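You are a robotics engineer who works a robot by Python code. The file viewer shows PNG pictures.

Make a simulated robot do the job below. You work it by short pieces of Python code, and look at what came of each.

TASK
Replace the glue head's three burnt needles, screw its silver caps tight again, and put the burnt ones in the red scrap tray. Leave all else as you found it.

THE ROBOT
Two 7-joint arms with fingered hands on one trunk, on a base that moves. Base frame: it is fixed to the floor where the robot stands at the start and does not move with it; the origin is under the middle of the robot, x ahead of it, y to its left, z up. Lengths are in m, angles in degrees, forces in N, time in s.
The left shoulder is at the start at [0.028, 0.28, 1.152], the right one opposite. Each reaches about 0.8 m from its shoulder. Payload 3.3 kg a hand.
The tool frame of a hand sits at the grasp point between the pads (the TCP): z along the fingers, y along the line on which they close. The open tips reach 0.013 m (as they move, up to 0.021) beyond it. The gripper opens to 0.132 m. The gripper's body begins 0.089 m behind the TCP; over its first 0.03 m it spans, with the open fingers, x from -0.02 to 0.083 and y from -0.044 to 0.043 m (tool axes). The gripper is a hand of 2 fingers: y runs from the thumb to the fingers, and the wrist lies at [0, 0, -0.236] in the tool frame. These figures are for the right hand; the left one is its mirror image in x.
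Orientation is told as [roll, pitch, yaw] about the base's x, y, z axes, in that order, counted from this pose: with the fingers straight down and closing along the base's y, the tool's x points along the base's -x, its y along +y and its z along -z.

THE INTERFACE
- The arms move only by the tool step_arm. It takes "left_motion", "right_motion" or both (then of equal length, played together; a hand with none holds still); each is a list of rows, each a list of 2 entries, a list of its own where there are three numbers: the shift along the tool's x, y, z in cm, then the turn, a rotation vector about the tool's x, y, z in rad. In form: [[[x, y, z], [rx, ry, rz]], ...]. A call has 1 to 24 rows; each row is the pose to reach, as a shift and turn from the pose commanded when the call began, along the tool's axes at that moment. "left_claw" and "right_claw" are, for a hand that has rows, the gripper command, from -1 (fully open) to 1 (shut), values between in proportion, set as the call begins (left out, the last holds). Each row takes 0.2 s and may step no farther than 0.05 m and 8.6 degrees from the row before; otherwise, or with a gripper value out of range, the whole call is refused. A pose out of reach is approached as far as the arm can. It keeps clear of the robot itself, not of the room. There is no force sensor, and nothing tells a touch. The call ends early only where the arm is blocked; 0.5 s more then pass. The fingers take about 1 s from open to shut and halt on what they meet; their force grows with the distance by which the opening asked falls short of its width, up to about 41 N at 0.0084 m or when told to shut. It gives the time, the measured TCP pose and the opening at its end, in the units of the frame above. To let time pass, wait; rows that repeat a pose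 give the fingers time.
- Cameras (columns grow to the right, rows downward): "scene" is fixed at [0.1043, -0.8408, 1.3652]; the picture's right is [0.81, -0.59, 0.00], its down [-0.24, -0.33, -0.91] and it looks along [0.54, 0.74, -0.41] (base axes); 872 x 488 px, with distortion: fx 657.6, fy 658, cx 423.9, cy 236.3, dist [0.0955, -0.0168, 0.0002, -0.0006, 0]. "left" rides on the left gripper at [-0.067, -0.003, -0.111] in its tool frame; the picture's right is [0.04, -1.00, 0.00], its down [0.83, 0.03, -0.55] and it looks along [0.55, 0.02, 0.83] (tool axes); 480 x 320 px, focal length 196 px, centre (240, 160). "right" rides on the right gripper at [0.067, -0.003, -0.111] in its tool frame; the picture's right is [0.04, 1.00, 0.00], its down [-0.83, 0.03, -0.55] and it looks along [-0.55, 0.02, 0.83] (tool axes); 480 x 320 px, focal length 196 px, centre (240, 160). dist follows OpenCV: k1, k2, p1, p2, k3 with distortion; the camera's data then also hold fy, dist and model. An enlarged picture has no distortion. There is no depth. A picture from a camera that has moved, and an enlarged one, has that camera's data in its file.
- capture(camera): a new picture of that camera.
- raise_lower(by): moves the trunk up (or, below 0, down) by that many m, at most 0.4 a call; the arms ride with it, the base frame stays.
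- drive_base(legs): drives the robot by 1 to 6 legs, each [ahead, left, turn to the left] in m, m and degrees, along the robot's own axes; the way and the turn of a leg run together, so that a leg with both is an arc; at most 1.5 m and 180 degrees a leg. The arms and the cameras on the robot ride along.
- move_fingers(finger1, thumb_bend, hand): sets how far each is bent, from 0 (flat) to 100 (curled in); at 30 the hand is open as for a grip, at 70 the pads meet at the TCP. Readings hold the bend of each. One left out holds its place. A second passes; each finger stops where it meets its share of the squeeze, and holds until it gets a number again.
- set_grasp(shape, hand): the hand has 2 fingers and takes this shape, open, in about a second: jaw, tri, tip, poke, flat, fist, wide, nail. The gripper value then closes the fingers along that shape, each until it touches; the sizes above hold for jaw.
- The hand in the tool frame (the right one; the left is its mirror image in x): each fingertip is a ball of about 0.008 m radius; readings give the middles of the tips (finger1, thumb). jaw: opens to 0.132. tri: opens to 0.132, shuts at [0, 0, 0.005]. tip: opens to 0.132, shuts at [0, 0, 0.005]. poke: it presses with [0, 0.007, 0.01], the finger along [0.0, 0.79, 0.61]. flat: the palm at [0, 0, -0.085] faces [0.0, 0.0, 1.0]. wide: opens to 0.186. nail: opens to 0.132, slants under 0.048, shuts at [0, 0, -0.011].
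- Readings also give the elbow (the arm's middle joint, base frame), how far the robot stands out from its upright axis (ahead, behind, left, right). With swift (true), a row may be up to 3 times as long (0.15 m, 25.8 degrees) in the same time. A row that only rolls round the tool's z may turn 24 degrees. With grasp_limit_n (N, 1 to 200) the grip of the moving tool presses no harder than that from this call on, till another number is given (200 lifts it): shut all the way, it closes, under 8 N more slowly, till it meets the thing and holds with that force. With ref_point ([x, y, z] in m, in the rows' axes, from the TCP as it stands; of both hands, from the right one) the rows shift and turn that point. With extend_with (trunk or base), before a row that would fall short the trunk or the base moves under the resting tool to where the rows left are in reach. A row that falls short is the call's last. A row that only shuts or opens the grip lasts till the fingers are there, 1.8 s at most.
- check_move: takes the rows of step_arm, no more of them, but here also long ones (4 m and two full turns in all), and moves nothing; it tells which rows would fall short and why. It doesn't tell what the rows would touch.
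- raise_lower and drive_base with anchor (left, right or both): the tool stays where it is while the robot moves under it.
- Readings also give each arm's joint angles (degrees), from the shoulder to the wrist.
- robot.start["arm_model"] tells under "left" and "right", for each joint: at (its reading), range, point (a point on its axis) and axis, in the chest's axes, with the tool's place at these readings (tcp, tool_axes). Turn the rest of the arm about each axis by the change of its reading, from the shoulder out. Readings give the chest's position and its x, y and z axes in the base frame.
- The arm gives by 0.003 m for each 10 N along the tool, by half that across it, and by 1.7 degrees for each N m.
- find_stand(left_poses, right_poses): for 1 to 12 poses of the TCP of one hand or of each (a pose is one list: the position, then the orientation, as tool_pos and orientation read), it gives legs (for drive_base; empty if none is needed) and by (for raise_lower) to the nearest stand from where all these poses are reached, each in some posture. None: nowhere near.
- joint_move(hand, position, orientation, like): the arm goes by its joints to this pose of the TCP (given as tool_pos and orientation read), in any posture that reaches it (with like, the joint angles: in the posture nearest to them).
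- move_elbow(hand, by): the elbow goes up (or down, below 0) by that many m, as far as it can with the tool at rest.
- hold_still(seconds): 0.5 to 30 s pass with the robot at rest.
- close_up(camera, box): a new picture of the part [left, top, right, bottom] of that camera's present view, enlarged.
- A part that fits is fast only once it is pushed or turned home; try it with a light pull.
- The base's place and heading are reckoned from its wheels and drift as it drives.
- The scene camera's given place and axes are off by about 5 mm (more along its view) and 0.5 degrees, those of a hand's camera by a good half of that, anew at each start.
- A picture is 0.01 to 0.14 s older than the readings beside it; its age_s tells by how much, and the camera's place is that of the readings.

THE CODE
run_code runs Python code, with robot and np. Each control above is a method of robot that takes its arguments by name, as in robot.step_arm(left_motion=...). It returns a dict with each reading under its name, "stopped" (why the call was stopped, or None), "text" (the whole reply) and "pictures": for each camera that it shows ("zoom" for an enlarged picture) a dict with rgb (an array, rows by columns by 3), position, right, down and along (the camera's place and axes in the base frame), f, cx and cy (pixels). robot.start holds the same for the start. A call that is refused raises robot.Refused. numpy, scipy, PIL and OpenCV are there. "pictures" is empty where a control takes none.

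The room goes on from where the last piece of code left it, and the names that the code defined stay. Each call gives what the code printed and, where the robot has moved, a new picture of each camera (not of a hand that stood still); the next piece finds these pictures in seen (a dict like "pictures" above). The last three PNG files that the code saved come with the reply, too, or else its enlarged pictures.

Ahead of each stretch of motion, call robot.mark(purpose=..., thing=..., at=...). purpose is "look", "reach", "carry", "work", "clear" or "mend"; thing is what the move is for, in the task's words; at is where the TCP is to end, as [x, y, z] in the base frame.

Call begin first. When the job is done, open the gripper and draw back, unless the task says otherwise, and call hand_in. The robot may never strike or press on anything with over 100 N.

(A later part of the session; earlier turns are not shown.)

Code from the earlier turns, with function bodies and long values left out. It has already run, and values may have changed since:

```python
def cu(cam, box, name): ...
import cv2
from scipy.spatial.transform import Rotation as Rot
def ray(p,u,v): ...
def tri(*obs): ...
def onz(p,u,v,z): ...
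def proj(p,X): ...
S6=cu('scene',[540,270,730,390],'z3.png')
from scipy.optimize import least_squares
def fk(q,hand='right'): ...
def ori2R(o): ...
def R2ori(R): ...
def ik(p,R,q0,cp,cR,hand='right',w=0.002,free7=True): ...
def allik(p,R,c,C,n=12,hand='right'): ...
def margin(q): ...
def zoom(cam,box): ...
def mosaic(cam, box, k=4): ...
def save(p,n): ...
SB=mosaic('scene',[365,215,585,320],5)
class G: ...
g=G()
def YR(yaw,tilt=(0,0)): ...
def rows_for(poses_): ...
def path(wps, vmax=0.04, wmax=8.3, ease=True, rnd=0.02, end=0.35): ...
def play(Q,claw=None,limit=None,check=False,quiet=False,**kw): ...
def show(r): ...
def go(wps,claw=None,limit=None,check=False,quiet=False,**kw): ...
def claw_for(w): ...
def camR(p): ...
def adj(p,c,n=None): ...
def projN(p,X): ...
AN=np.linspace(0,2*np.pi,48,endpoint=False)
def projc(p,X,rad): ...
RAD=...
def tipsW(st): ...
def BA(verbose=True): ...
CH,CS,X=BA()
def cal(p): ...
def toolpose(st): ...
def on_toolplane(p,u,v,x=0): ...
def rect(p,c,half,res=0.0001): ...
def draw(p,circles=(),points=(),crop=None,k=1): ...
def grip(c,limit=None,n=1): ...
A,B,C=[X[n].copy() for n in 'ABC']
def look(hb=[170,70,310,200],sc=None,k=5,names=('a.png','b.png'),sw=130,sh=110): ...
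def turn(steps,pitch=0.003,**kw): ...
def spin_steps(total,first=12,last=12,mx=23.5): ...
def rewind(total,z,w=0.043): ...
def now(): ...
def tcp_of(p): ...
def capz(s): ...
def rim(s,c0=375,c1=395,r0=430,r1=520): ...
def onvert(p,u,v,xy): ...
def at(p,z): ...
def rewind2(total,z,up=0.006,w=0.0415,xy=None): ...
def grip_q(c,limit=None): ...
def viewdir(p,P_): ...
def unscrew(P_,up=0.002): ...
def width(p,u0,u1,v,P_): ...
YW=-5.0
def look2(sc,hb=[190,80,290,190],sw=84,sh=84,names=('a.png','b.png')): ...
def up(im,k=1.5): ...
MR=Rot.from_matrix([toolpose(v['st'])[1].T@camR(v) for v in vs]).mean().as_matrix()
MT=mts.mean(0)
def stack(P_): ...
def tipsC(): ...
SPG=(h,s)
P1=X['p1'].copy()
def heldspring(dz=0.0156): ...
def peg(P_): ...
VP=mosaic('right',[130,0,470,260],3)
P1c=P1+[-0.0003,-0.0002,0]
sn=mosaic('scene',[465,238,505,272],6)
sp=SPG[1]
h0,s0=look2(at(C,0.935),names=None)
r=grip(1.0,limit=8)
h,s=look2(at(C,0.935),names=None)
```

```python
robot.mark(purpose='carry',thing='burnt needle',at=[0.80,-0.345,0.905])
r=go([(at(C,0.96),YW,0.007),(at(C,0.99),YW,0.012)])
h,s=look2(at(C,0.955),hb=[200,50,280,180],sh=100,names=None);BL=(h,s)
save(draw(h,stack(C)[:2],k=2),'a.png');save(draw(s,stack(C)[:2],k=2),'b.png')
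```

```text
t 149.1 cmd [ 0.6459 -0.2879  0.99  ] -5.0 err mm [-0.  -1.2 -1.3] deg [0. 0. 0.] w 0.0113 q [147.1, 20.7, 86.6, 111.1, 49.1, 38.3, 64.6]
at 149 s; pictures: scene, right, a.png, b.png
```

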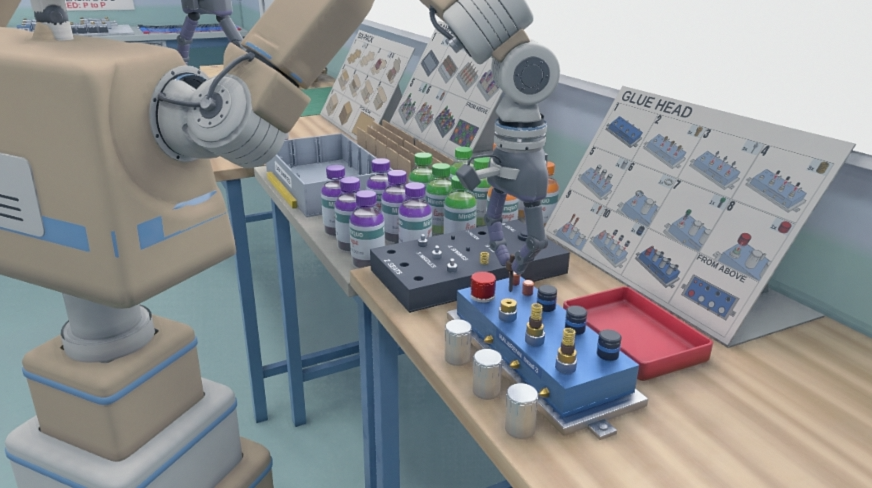

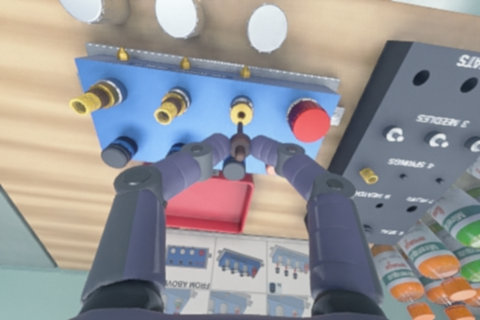

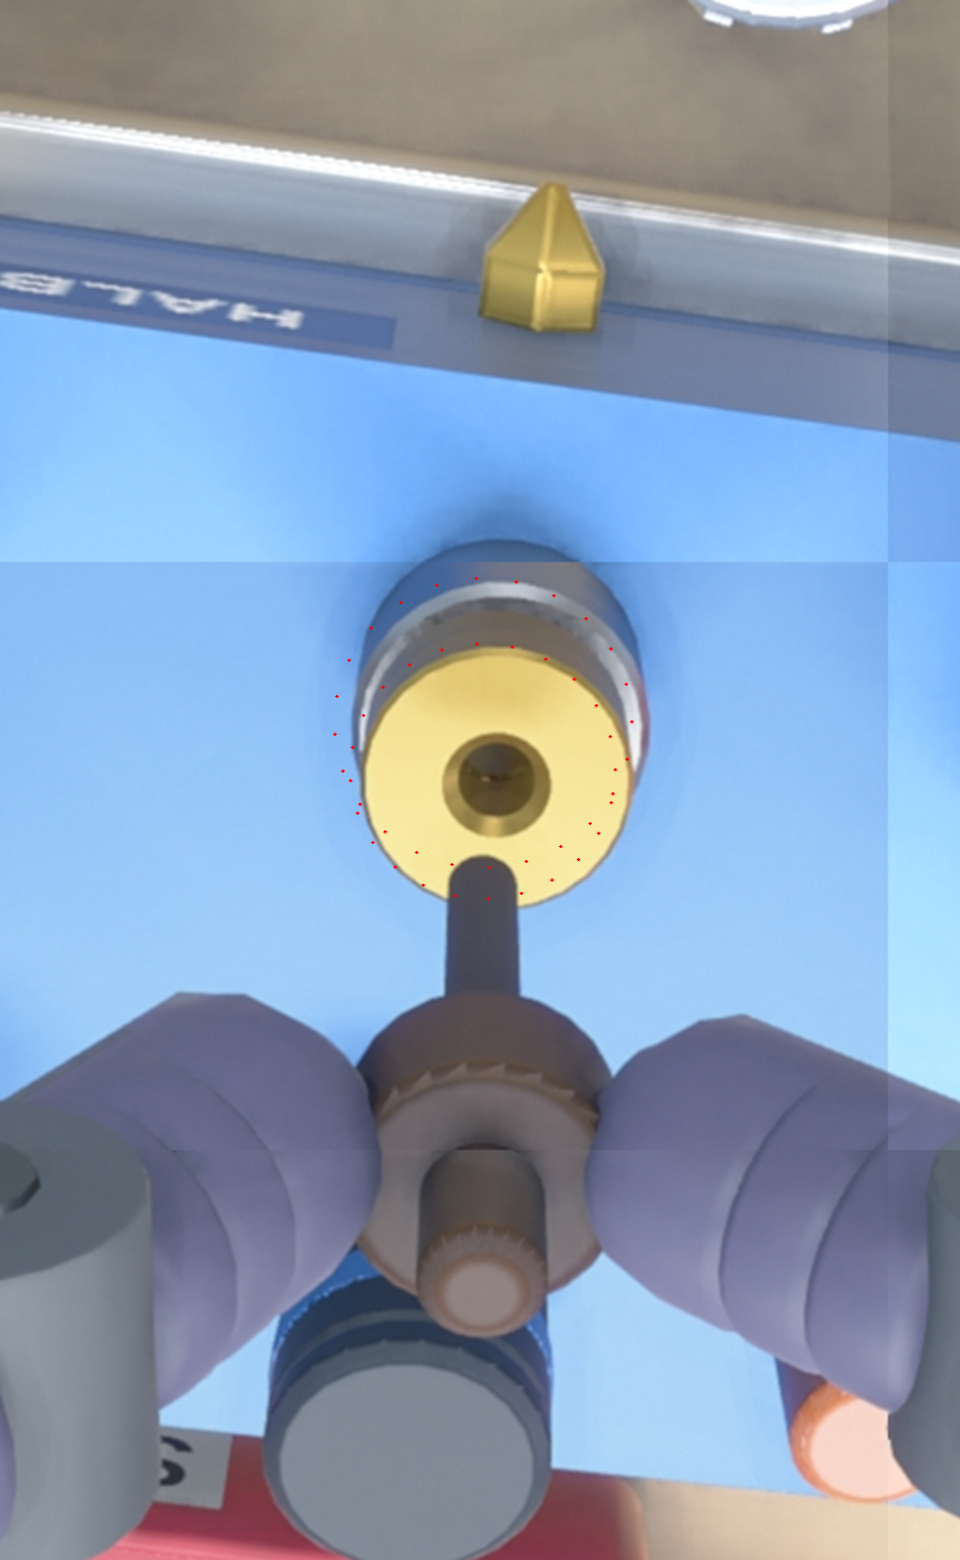

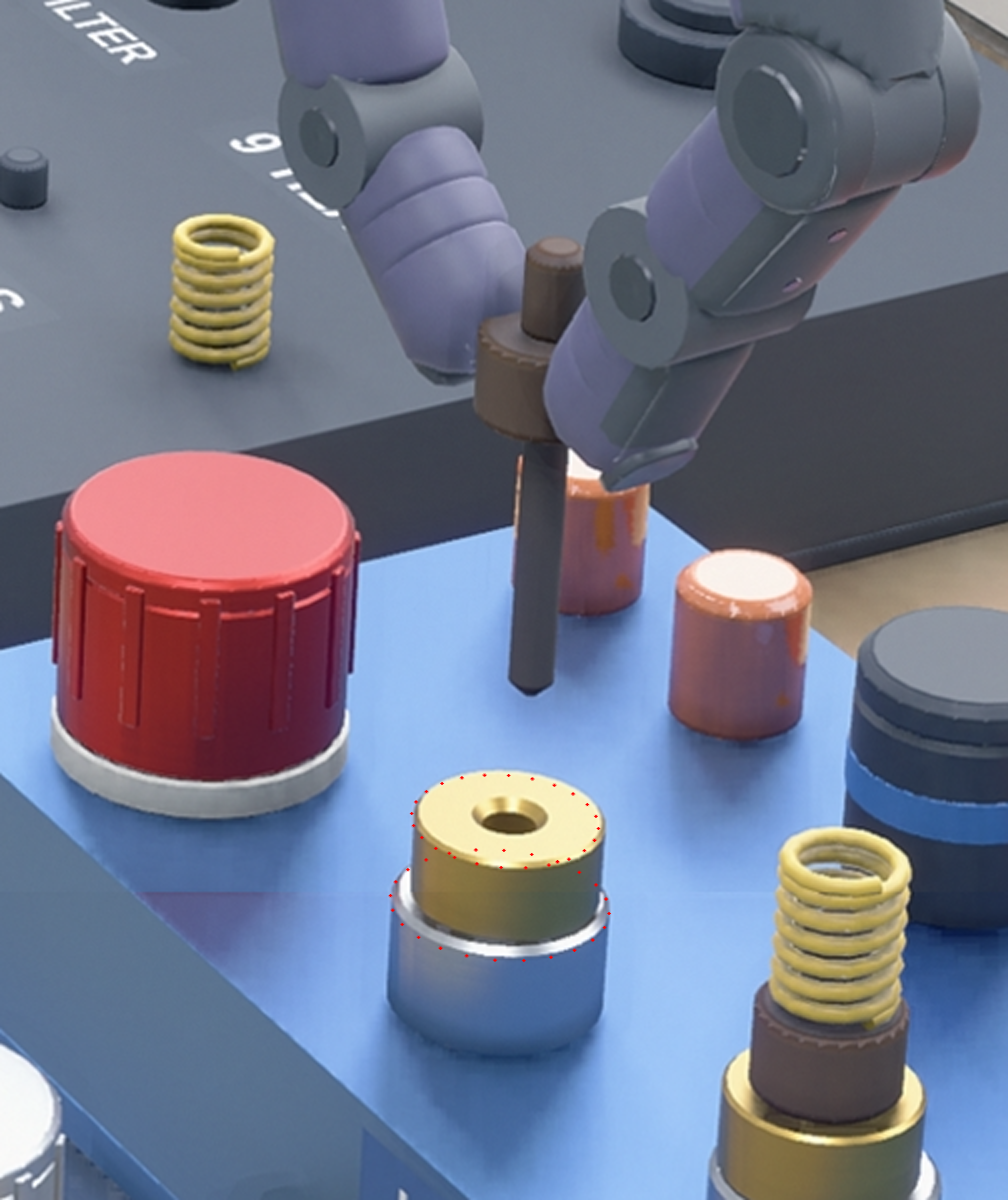

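```python
s=BL[1];tipP=onvert(s,530/2,696/2,g.P);print('tip',tipP,g.P[2]-tipP[2])
cs6=cal(S6)
print('rim z',onvert(S6,470,377,onz(cs6,466,446,0.851)))
TR=[onz(cs6,u,v,0.875) for u,v in [(741,283),(402,71),(157,135),(470,372)]];print(np.array(TR));TC=np.mean(TR,0);print(TC)
TU=(TR[1]+TR[2]-TR[0]-TR[3])/2;TN=(TR[0]+TR[1]-TR[2]-TR[3])/2;print(np.linalg.norm(TU),np.linalg.norm(TN),np.degrees(np.arctan2(TN[1],TN[0])))
TU/=np.linalg.norm(TU);TN/=np.linalg.norm(TN)
def tray_path(off,start):
    fw=np.array([np.cos(np.radians(YW)),np.sin(np.radians(YW)),0])
    t=TC+off*TU-0.027*fw;zt=0.854+0.048
    w=[(at(0.25*start+0.75*t,0.995),YW,0.04),(at(t,0.96),YW,0.035),(at(t,zt+0.008),YW,0.025),(at(t,zt),YW,0.008)]
    for th in (15,30,45,60):
        a=np.radians(th);w.append((at(t+0.044*np.sin(a)*fw,zt-0.001-0.044*(1-np.cos(a))),YW,0.0115))
    return w
w=tray_path(0.04,C);print(w[-1]);print(go(w,check=True)['text'])
print(go(tray_path(-0.04,C),check=True)['text'])
```

```text
tip [ 0.6473 -0.2892  0.9429] 0.04709692176913005
rim z [ 0.742  -0.4329  0.8764]
[[ 0.8604 -0.4506  0.875 ]
 [ 0.8879 -0.2913  0.875 ]
 [ 0.7765 -0.2706  0.875 ]
 [ 0.7461 -0.4301  0.875 ]]
[ 0.8177 -0.3606  0.875 ]
0.1620373553642361 0.114744259119914 -10.334834389993853
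(array([ 0.836 , -0.3222,  0.879 ]), -5.0, 0.0115)
every row is in reach
right fingertips at the last pose, as now bent (base frame): [[0.838, -0.309, 0.874], [0.835, -0.337, 0.875]]
right hand would fall short: row 13 (row 13: joint 3 at its end (1 is at the shoulder); short by 0.005 m and 0.0 degrees; another posture of the arm reaches the last pose; with extend_with the robot looks for a place from which the rows are in reach)
right fingertips at the last pose, as now bent (base frame): [[0.823, -0.388, 0.874], [0.821, -0.416, 0.875]]
at 149 s; pictures: scene
```

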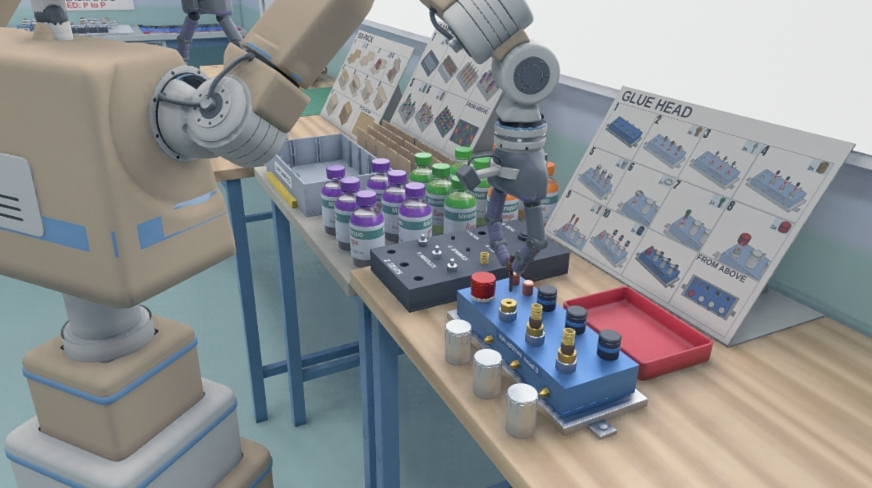

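```python
robot.mark(purpose='carry',thing='burnt needle',at=w[-1][0].tolist())
r=go(tray_path(0.04,C))
h,s=look2(at(g.P,0.875),hb=[190,80,290,190],sw=100)
```

```text
t 152.2 cmd [ 0.836  -0.3222  0.879 ] -5.0 err mm [ 1.7 -1.1  0. ] deg [ 0.1  0.1 -0. ] w 0.0079 q [125.9, 51.9, 130.9, 50.5, 37.0, 55.0, 90.0]
at 152 s; pictures: scene, right, a.png, b.png
```

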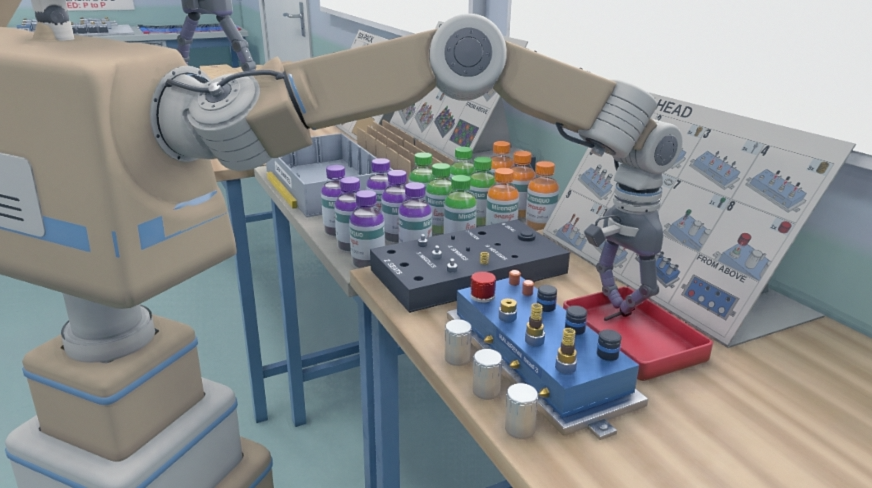

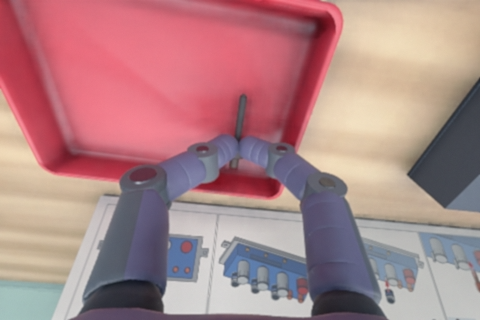

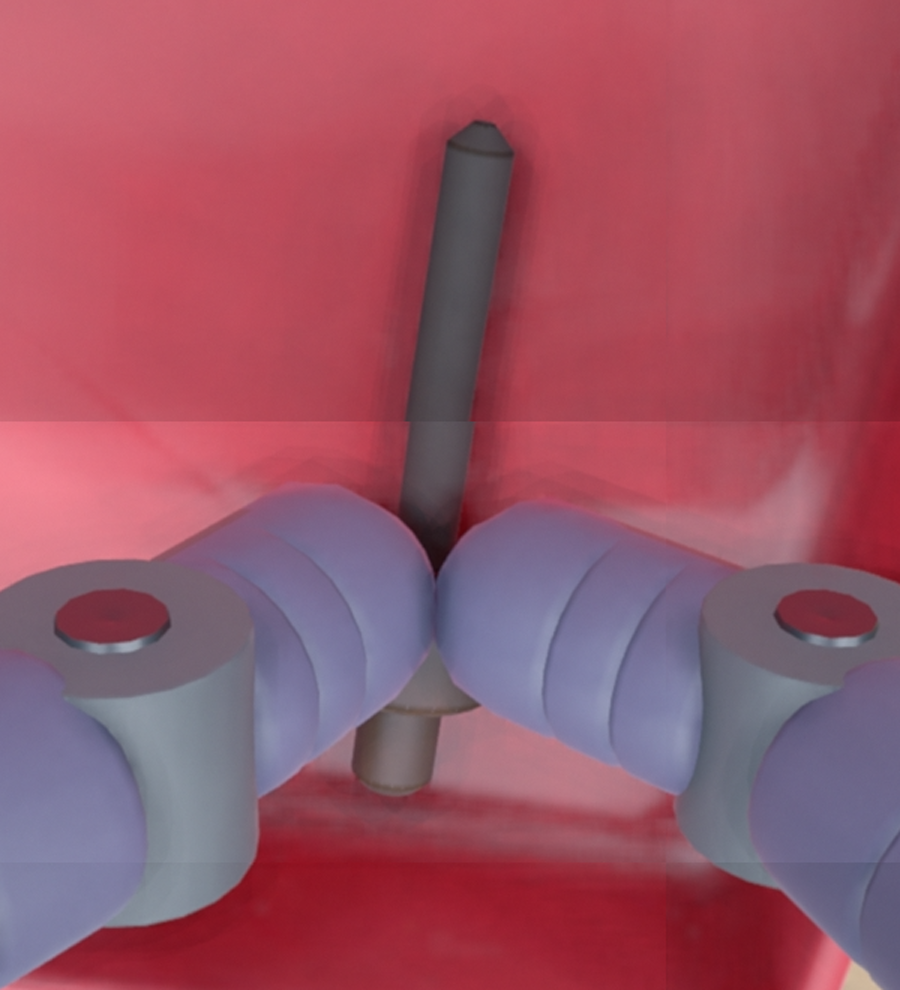

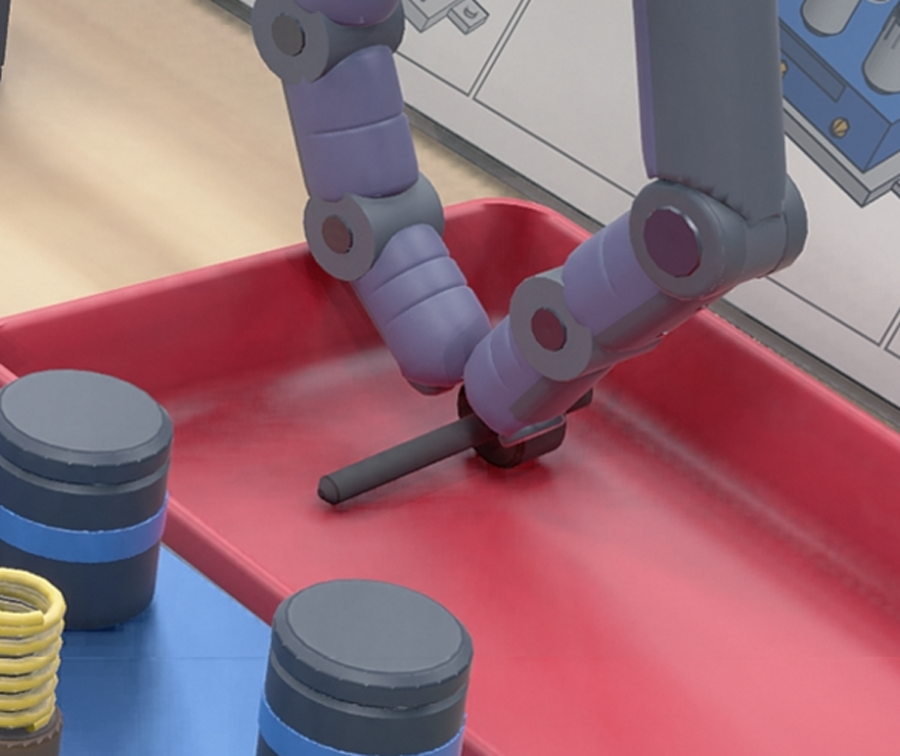

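```python
N1,N2,N3p=[X[n].copy() for n in ('n1','n2','n3')]
robot.mark(purpose='reach',thing='new needle',at=at(N1,0.906).tolist())
p0=g.P.copy()
r=go([(at(p0,0.905),YW,0.015),(at(0.85*p0+0.15*N1,0.95),YW,0.035),(at(0.15*p0+0.85*N1,0.96),YW,0.045),(at(N1,0.935),YW,0.025),(at(N1,0.906),YW,0.01)],claw=claw_for(0.027))
def needle(P_,z0=0.8918): return [(at(P_,z0),0.008),(at(P_,z0+0.01),0.008),(at(P_,z0+0.0195),0.0025)]
h,s=look2(at(N1,0.905),names=None)
save(draw(h,needle(N1),tipsC()),'a.png');save(draw(s,needle(N1),tipsC(),k=2),'b.png')
```

```text
t 155.4 cmd [ 0.6859 -0.1192  0.906 ] -5.0 err mm [1.5 0.8 0.6] deg [0. 0. 0.] w 0.0258 q [136.3, 2.7, 117.5, 128.0, 41.2, 18.8, 84.9]
at 155 s; pictures: scene, right, a.png, b.png
```

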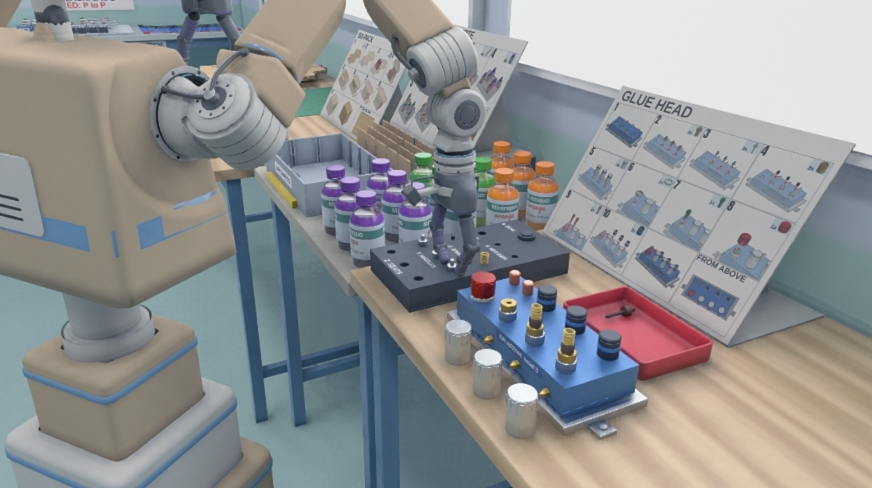

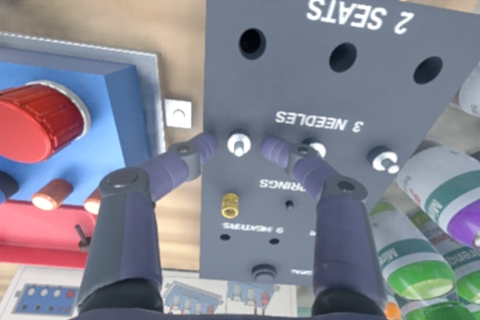

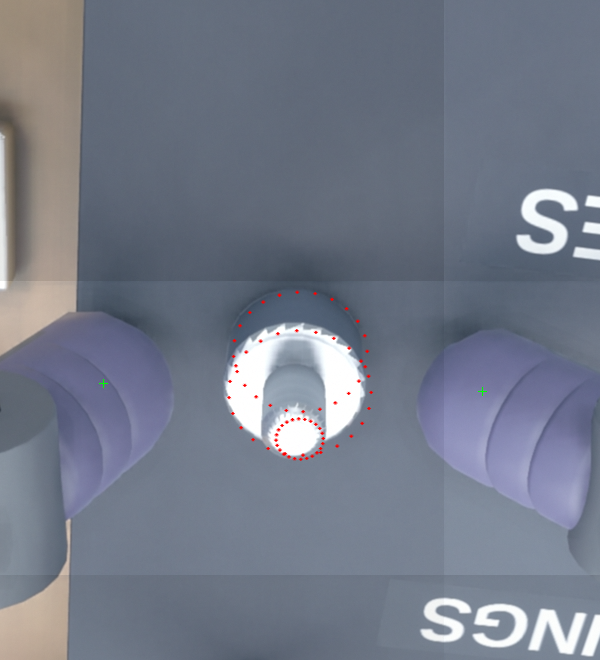

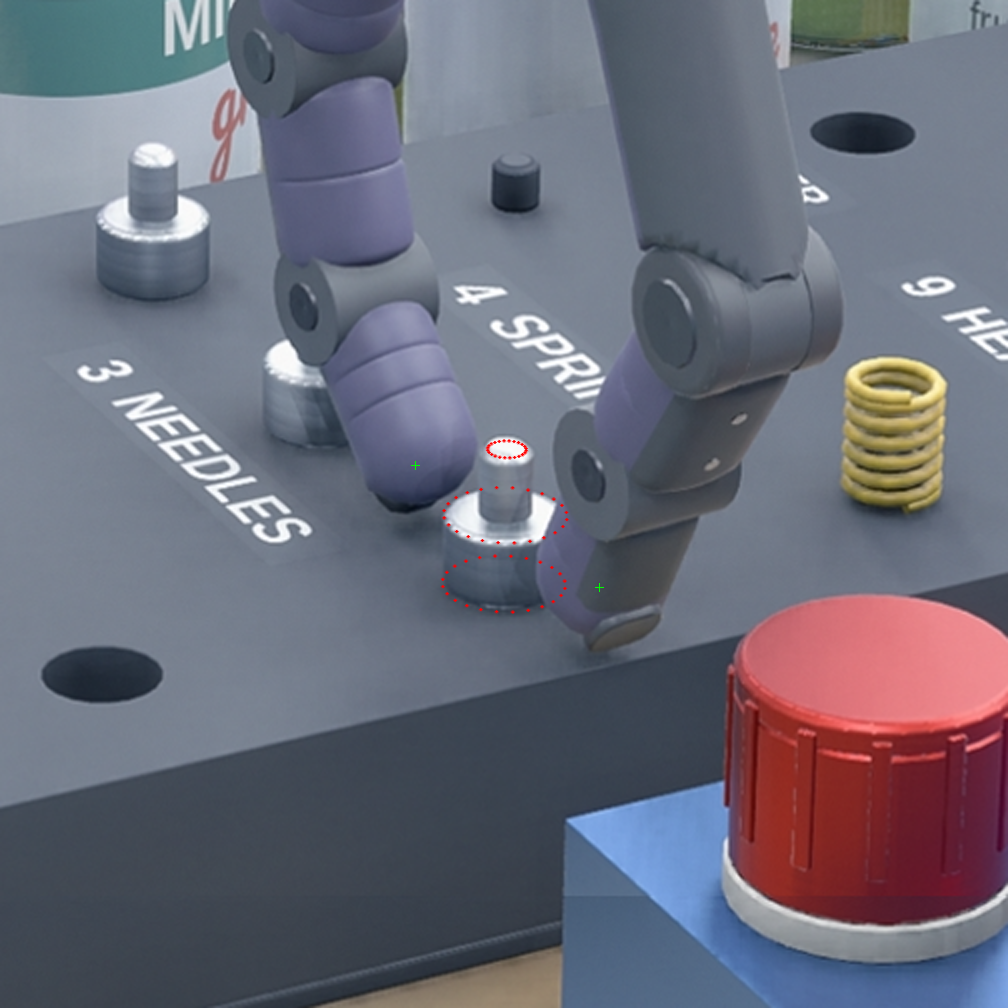

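```python
for n,uv in (('s2',(196,247)),('s3',(131,183))): X[n]=onz(cal(SB),*uv,0.8918)
print(X['s1'],X['s2'],X['s3'])
RAD.update(s1=.0075,s2=.0075,s3=.0075,h1=.0056,h2=.0056,fil=.0075)
def cmdcam(h):
    h['position']=g.P+g.R@MT;M=g.R@MR;h['right'],h['down'],h['along']=M[:,0],M[:,1],M[:,2];return h
def fitcircle(p,c,rad,sign=0,half=0.0025,ang=None,dbg=False):
    # edge points of a level circle, found along radial lines; returns image points
    q=cal(p);gr=cv2.GaussianBlur(p['rgb'].astype(np.float32),(0,0),1.0);c=np.array(c,float)
    for it in range(3):
        rr=rad+np.linspace(-half,half,81);pts=[]
        for a in (AN if ang is None else ang):
            d=np.array([np.cos(a),np.sin(a),0]);uv=projN(q,c+rr[:,None]*d).astype(np.float32)
            if uv.min()<1 or uv[:,0].max()>gr.shape[1]-2 or uv[:,1].max()>gr.shape[0]-2: continue
            pr=cv2.remap(gr,uv[None,:,0],uv[None,:,1],cv2.INTER_LINEAR)[0]
            dd=pr[4:]-pr[:-4];gm=np.linalg.norm(dd,axis=1) if sign==0 else sign*dd.sum(1)
            pts.append(c+rr[np.argmax(gm)+2]*d)
        pts=np.array(pts)
        if len(pts)<12: return None
        f=lambda x:np.linalg.norm(pts[:,:2]-x[:2],axis=1)-x[2]
        s_=least_squares(f,[c[0],c[1],rad],loss='cauchy',f_scale=0.0001,x_scale=0.001);c[:2]=s_.x[:2];rad=s_.x[2];half=max(half*0.6,0.0008)
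    return c,rad,np.mean(np.abs(s_.fun)<0.0002)
def locate(names,show_=True):
    obs=[]
    tmp=cmdcam(dict(f=195.9,cx=240.,cy=160.))
    for n in names:
        uv=projN(cal(tmp),X[n])[0]
        if not(8<uv[0]<472 and 8<uv[1]<312): continue
        x0=int(np.clip(uv[0]-40,0,400));y0=int(np.clip(uv[1]-26,0,267))
        p=cmdcam(zoom('right',[x0,y0,x0+80,y0+53]))
        o=fitcircle(p,X[n],RAD[n],sign=1)
        if o is None: continue
        if show_: print(n,np.round((o[0]-X[n])*1000,2),round(o[1]*1000,2),round(o[2],2))
        if o[2]>0.6: obs.append((n,o[0]-cal(p)['position']))
    cp_=cal(tmp)['position']
    def f(x):
        R=Rot.from_rotvec(x[3:]).as_matrix();c=g.P+x[:3]+R@(cp_-g.P);res=[]
        for n,d in obs:
            d=R@d;res+=list((c+d*(X[n][2]-c[2])/d[2]-X[n])[:2]/0.00025)
        return np.r_[res,x[:3]/0.002,x[3:]/0.002]
    s_=least_squares(f,np.zeros(6),x_scale=0.001)
    print('hand offset mm',np.round(s_.x[:3]*1000,2),'deg',np.round(np.degrees(s_.x[3:]),2),'res',np.round(s_.fun[:-6],1))
    return s_.x
# refine the holes in the scene picture first
for n in ('s1','s2','s3','h1','h2','fil'):
    o=fitcircle(SB,X[n],RAD[n],sign=1);print(n,np.round((o[0]-X[n])*1000,2),o[1:],end=' | ')
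print()
d=locate(['s1','s2','s3','h1','h2'])
```

```text
[ 0.6287 -0.109   0.8918] [ 0.6375 -0.058   0.8918] [ 0.6468 -0.0065  0.8918]
s1 [ 0.01 -0.12  0.  ] (np.float64(0.007620889676129435), np.float64(0.875)) | s2 [0.18 0.02 0.  ] (np.float64(0.007626997652182308), np.float64(0.8333333333333334)) | s3 [-0.15 -0.19  0.  ] (np.float64(0.007611065493751338), np.float64(0.8541666666666666)) | h1 [0.19 0.23 0.  ] (np.float64(0.005584318154411638), np.float64(0.8125)) | h2 [0.08 0.21 0.  ] (np.float64(0.005608213171208645), np.float64(0.7708333333333334)) | fil [0.03 0.07 0.  ] (np.float64(0.007579094874947356), np.float64(0.7083333333333334)) | 
s1 [-0.82 -0.68  0.  ] 7.74 0.92
s2 [-0.73 -0.28  0.  ] 7.74 1.0
s3 [-1.   -0.25  0.  ] 7.74 1.0
h1 [-0.38 -0.72  0.  ] 5.7 1.0
h2 [-0.45 -0.45  0.  ] 5.7 1.0
hand offset mm [ 0.89  0.59 -0.4 ] deg [ 0.01 -0.03 -0.02] res [ 0.2 -0.4  0.5  0.6 -0.6 -0.   0.  -0.4 -0.2  0.2]
at 155 s; pictures: 475_zoom.png, 476_zoom.png, 477_zoom.png
```

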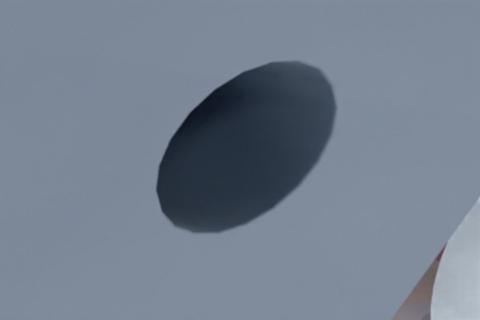

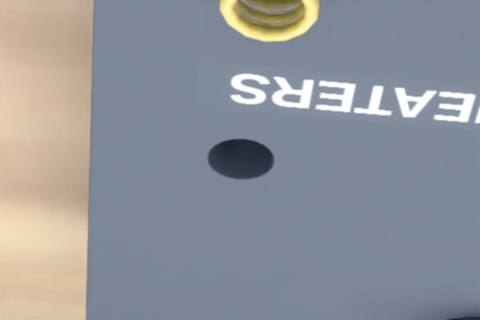

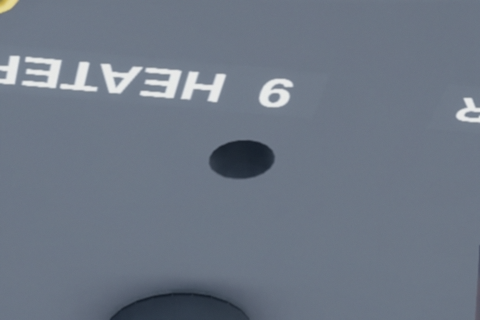

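```python
OFFB=np.array([-0.0009,-0.0005,0])
go([(at(N1+OFFB,0.9045),YW)])
r=grip(1.0,limit=8);print(r['right_fingertips'])
h,s=look2(at(N1,0.905),names=None);NG=(h,s)
save(draw(h,needle(N1+OFFB),tipsC()),'a.png');save(draw(s,needle(N1),tipsC(),k=2),'b.png')
```

```text
t 155.9 cmd [ 0.685  -0.1197  0.9045] -5.0 err mm [-0.4  0.2  1.2] deg [ 0.1 -0.1  0.1] w 0.0258 q [136.2, 2.9, 117.4, 128.3, 41.2, 18.3, 84.5]
t 157.0 cmd [ 0.685  -0.1197  0.9045] -5.0 err mm [ 1.5 -0.5 -0.6] deg [ 0.1 -0.1  0. ] w 0.0122 q [136.1, 3.1, 117.5, 128.1, 41.2, 18.3, 84.6]
[[0.0002, 0.0134, 0.0047], [0.0004, -0.0138, 0.0041]]
at 157 s; pictures: scene, right, a.png, b.png
```

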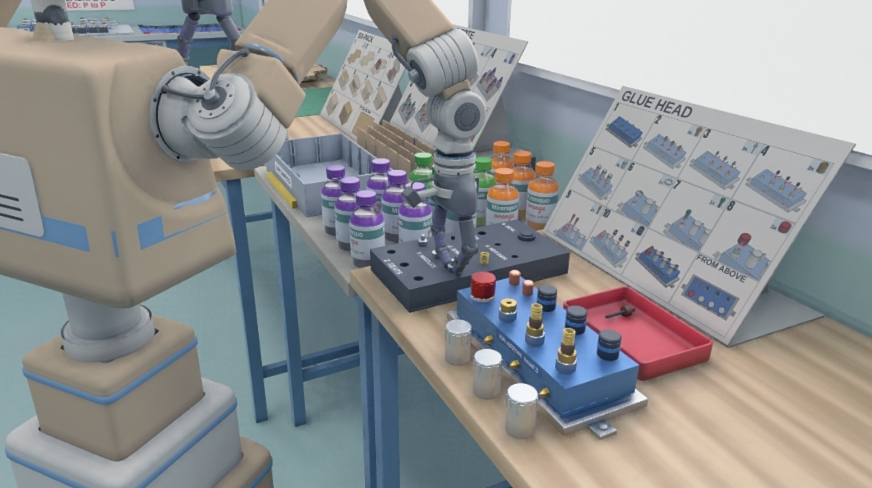

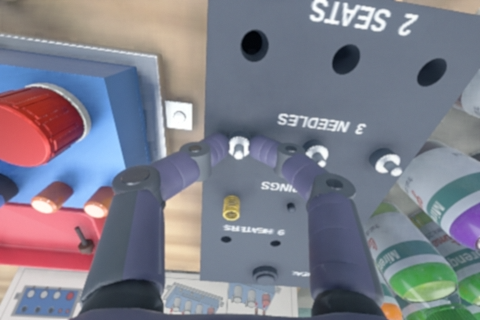

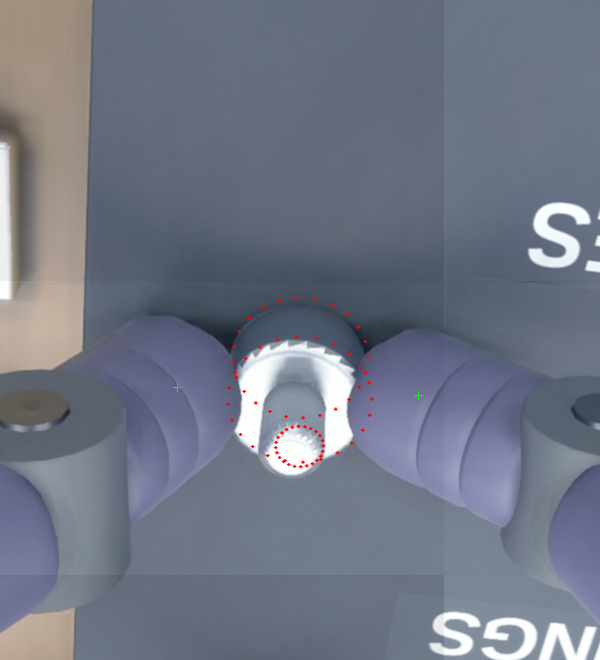

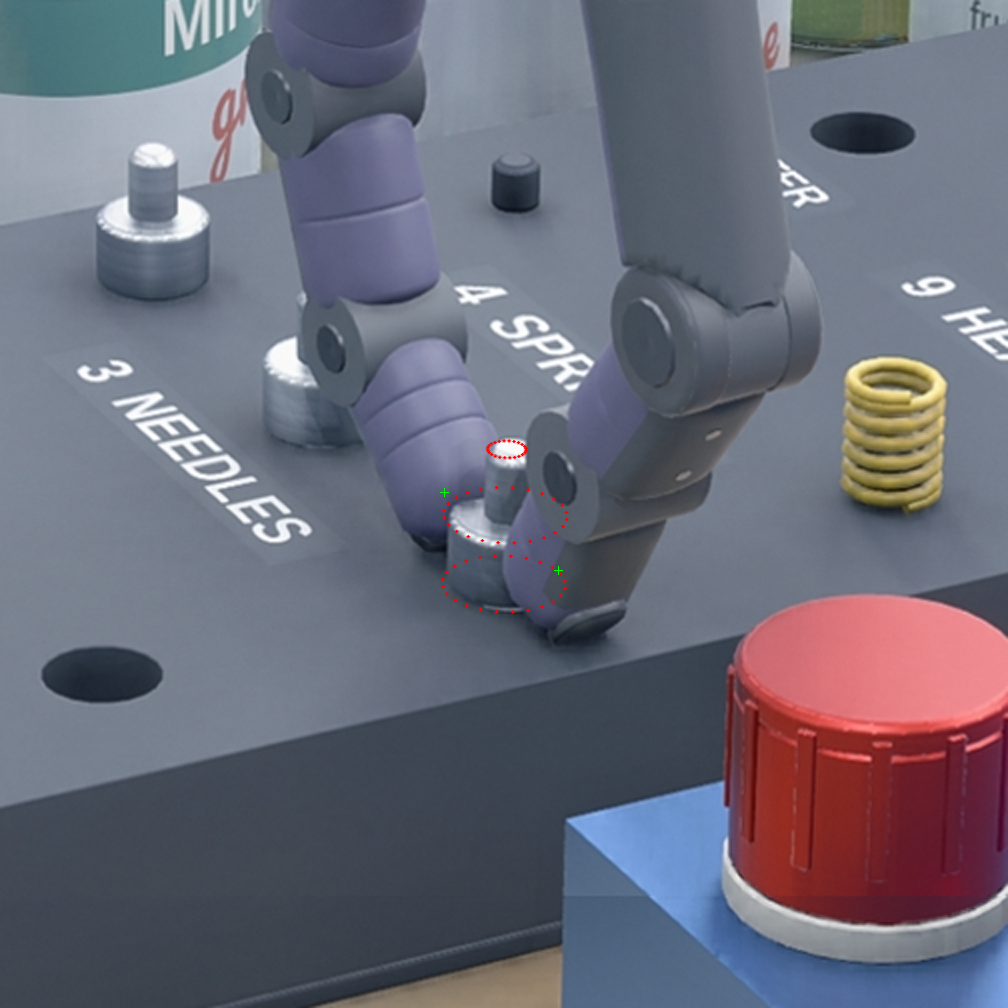

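```python
robot.mark(purpose='carry',thing='new needle',at=at(C,0.94).tolist())
p0=g.P.copy()
r=go([(at(p0,0.925),YW,0.006),(at(p0,0.955),YW,0.011)],end=0.6)
h,s=look2(at(N1,0.925),hb=[200,80,280,180],names=None)
def heldneedle(dz=0.0125): return [(g.P-[0,0,dz],0.008,(0,0,255)),(g.P-[0,0,dz-0.01],0.008,(0,0,255)),(g.P-[0,0,dz+0.0335],0.0025,(0,0,255))]
save(draw(h,heldneedle(),k=2),'a.png');save(draw(s,heldneedle(),k=2),'b.png')
```

```text
t 158.9 cmd [ 0.685  -0.1197  0.955 ] -5.0 err mm [ 0.  -1.7  0.1] deg [ 0.1 -0.1  0. ] w 0.0121 q [143.7, -1.3, 113.2, 127.6, 41.5, 28.4, 84.8]
at 159 s; pictures: scene, right, a.png, b.png
```

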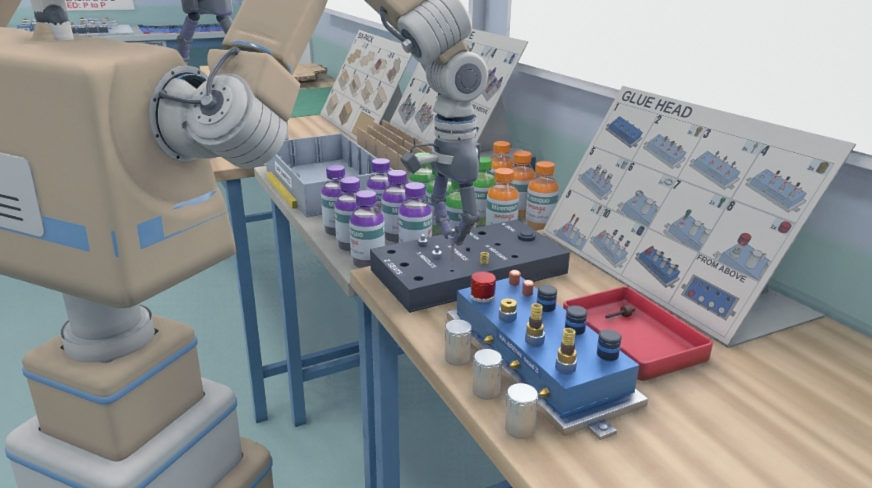

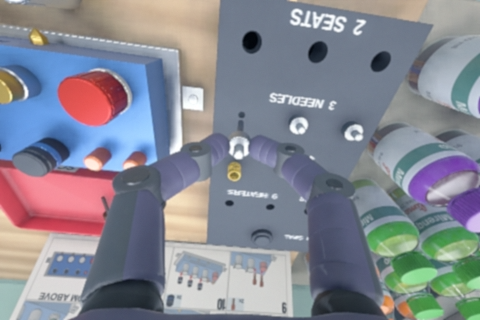

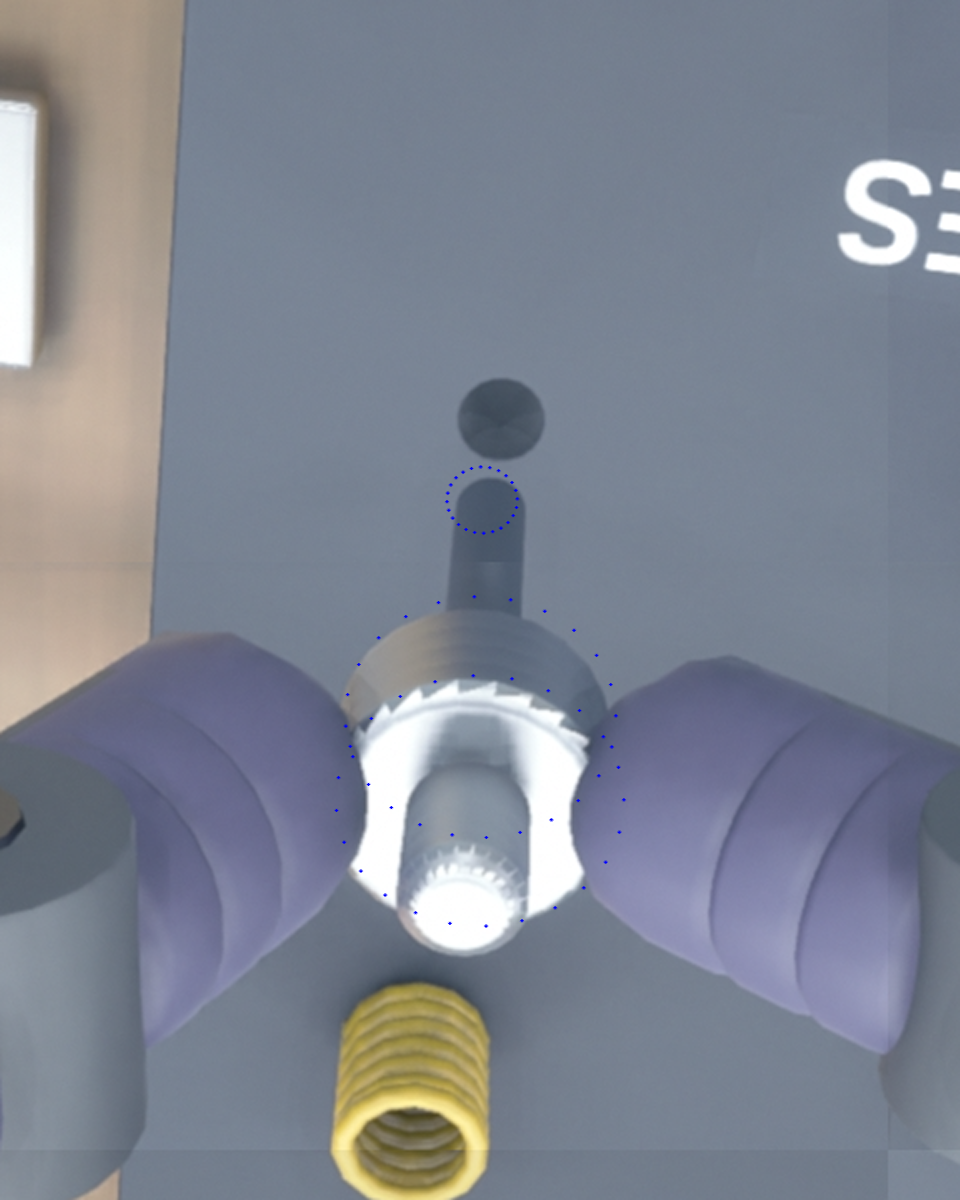

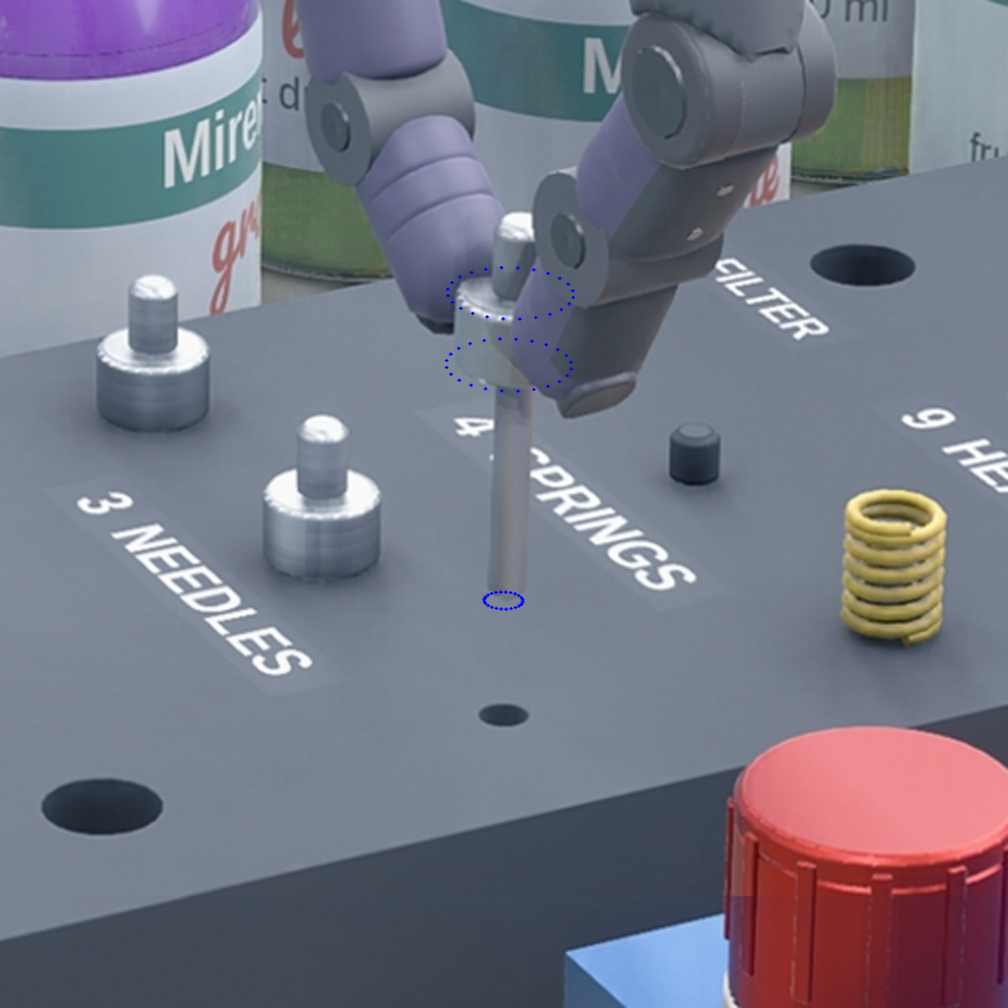

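```python
p0=g.P.copy()
r=go([(at(0.9*p0+0.1*C,0.99),YW,0.03),(at(0.6*p0+0.4*C,1.002),YW,0.035),(at(0.08*p0+0.92*C,1.0),YW,0.035),(at(C,0.991),YW,0.014),(at(C,0.979),YW,0.01)])
def hover_pics(P_):
    h,s=look2(at(P_,0.945),hb=[212,90,268,170],sw=60,sh=76,names=None)
    save(draw(h,heldneedle()+[(at(P_,0.9272),0.0041)],k=2),'a.png');save(draw(s,heldneedle()+[(at(P_,0.9272),0.0041)],k=2),'b.png')
    return h,s
h,s=hover_pics(C)
```

```text
t 161.0 cmd [ 0.6459 -0.2879  0.979 ] -5.0 err mm [-0.6 -2.  -1.1] deg [ 0.1 -0.  -0. ] w 0.0121 q [151.7, 21.4, 91.3, 112.6, 39.7, 37.8, 61.4]
at 161 s; pictures: scene, right, a.png, b.png
```

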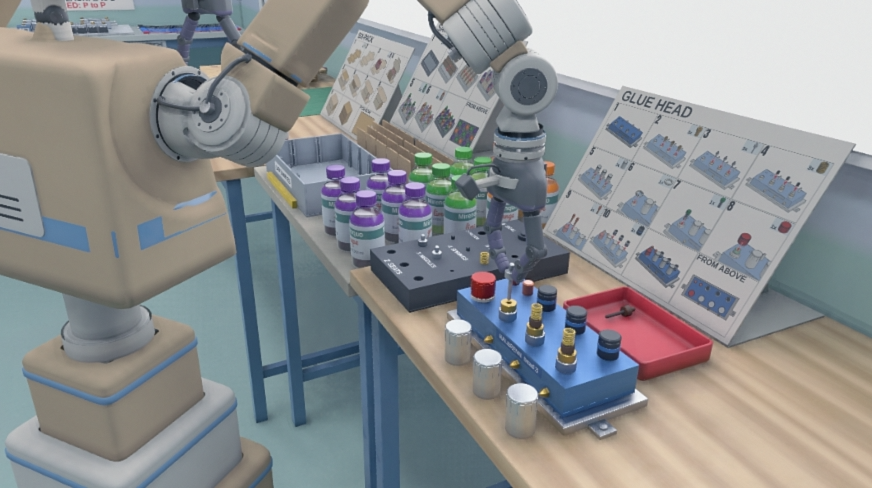

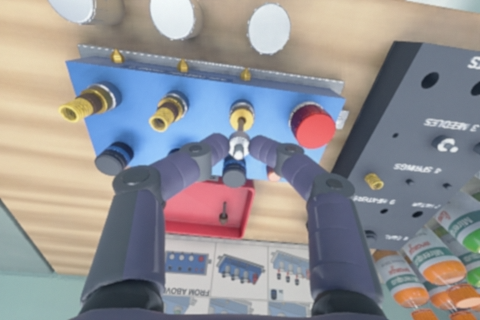

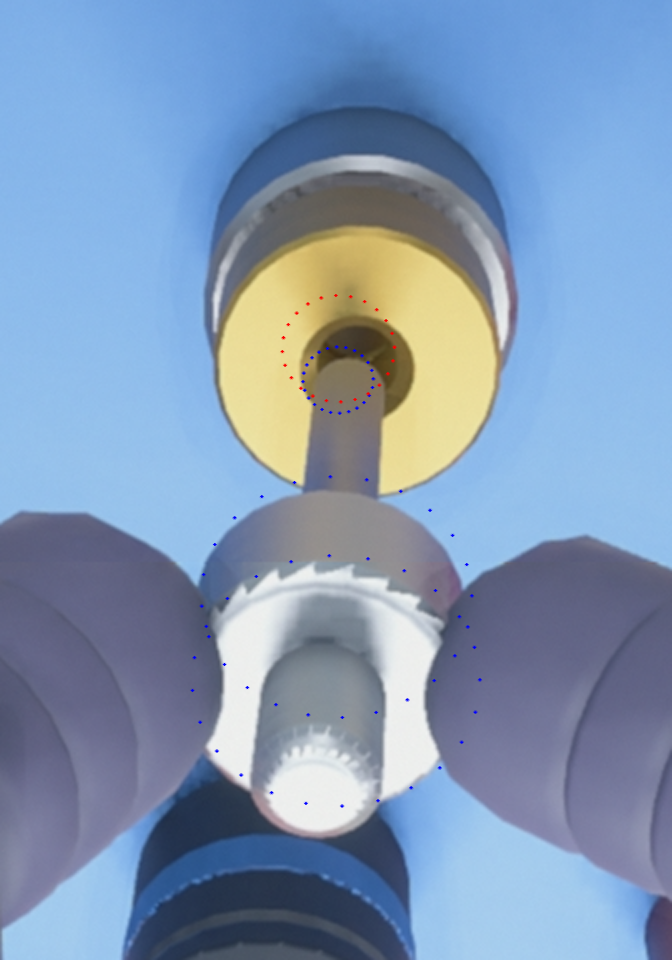

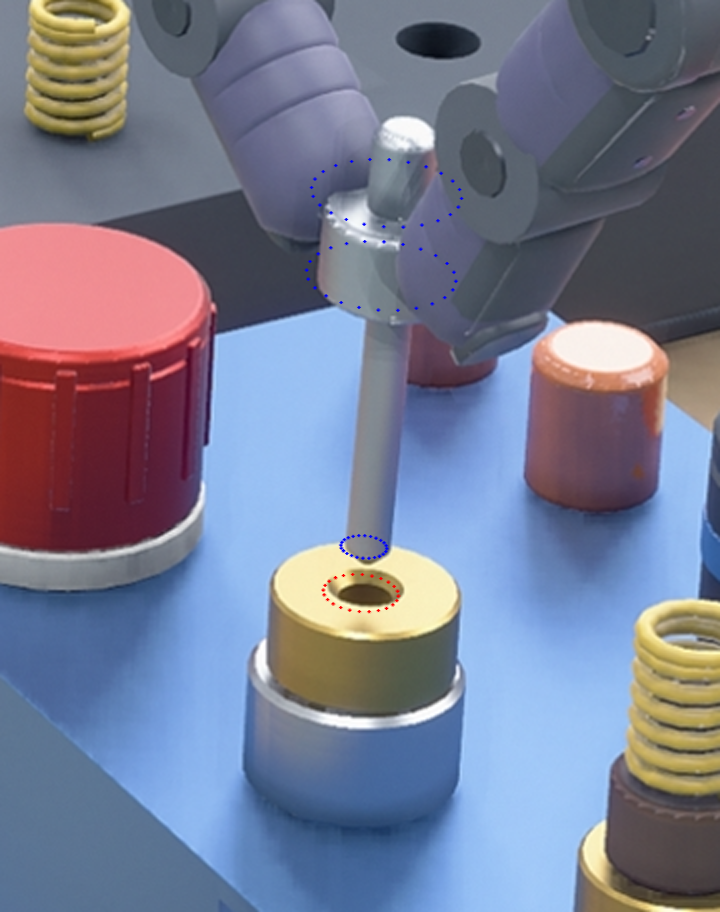

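```python
robot.mark(purpose='work',thing='new needle',at=at(C,0.94).tolist())
e1=np.array([0.0004,0.0008,0]);e2=np.array([0.0006,0.0014,0])
r=go([(at(C+e1,0.976),YW,0.003),(at(C+e1,0.968),YW,0.004),(at(C+e2,0.946),YW,0.006),(at(C+e2,0.940),YW,0.003)])
h,s=look2(at(C,0.935),names=None)
save(draw(h,stack(C)[:3]),'a.png');save(draw(s,stack(C)[:3],k=2),'b.png')
```

```text
t 163.1 cmd [ 0.6465 -0.2865  0.94  ] -5.0 err mm [ 0.1 -0.6 -0.2] deg [ 0.1 -0.  -0. ] w 0.0122 q [147.7, 25.1, 95.0, 114.3, 38.7, 30.9, 60.8]
at 163 s; pictures: scene, right, a.png, b.png
```

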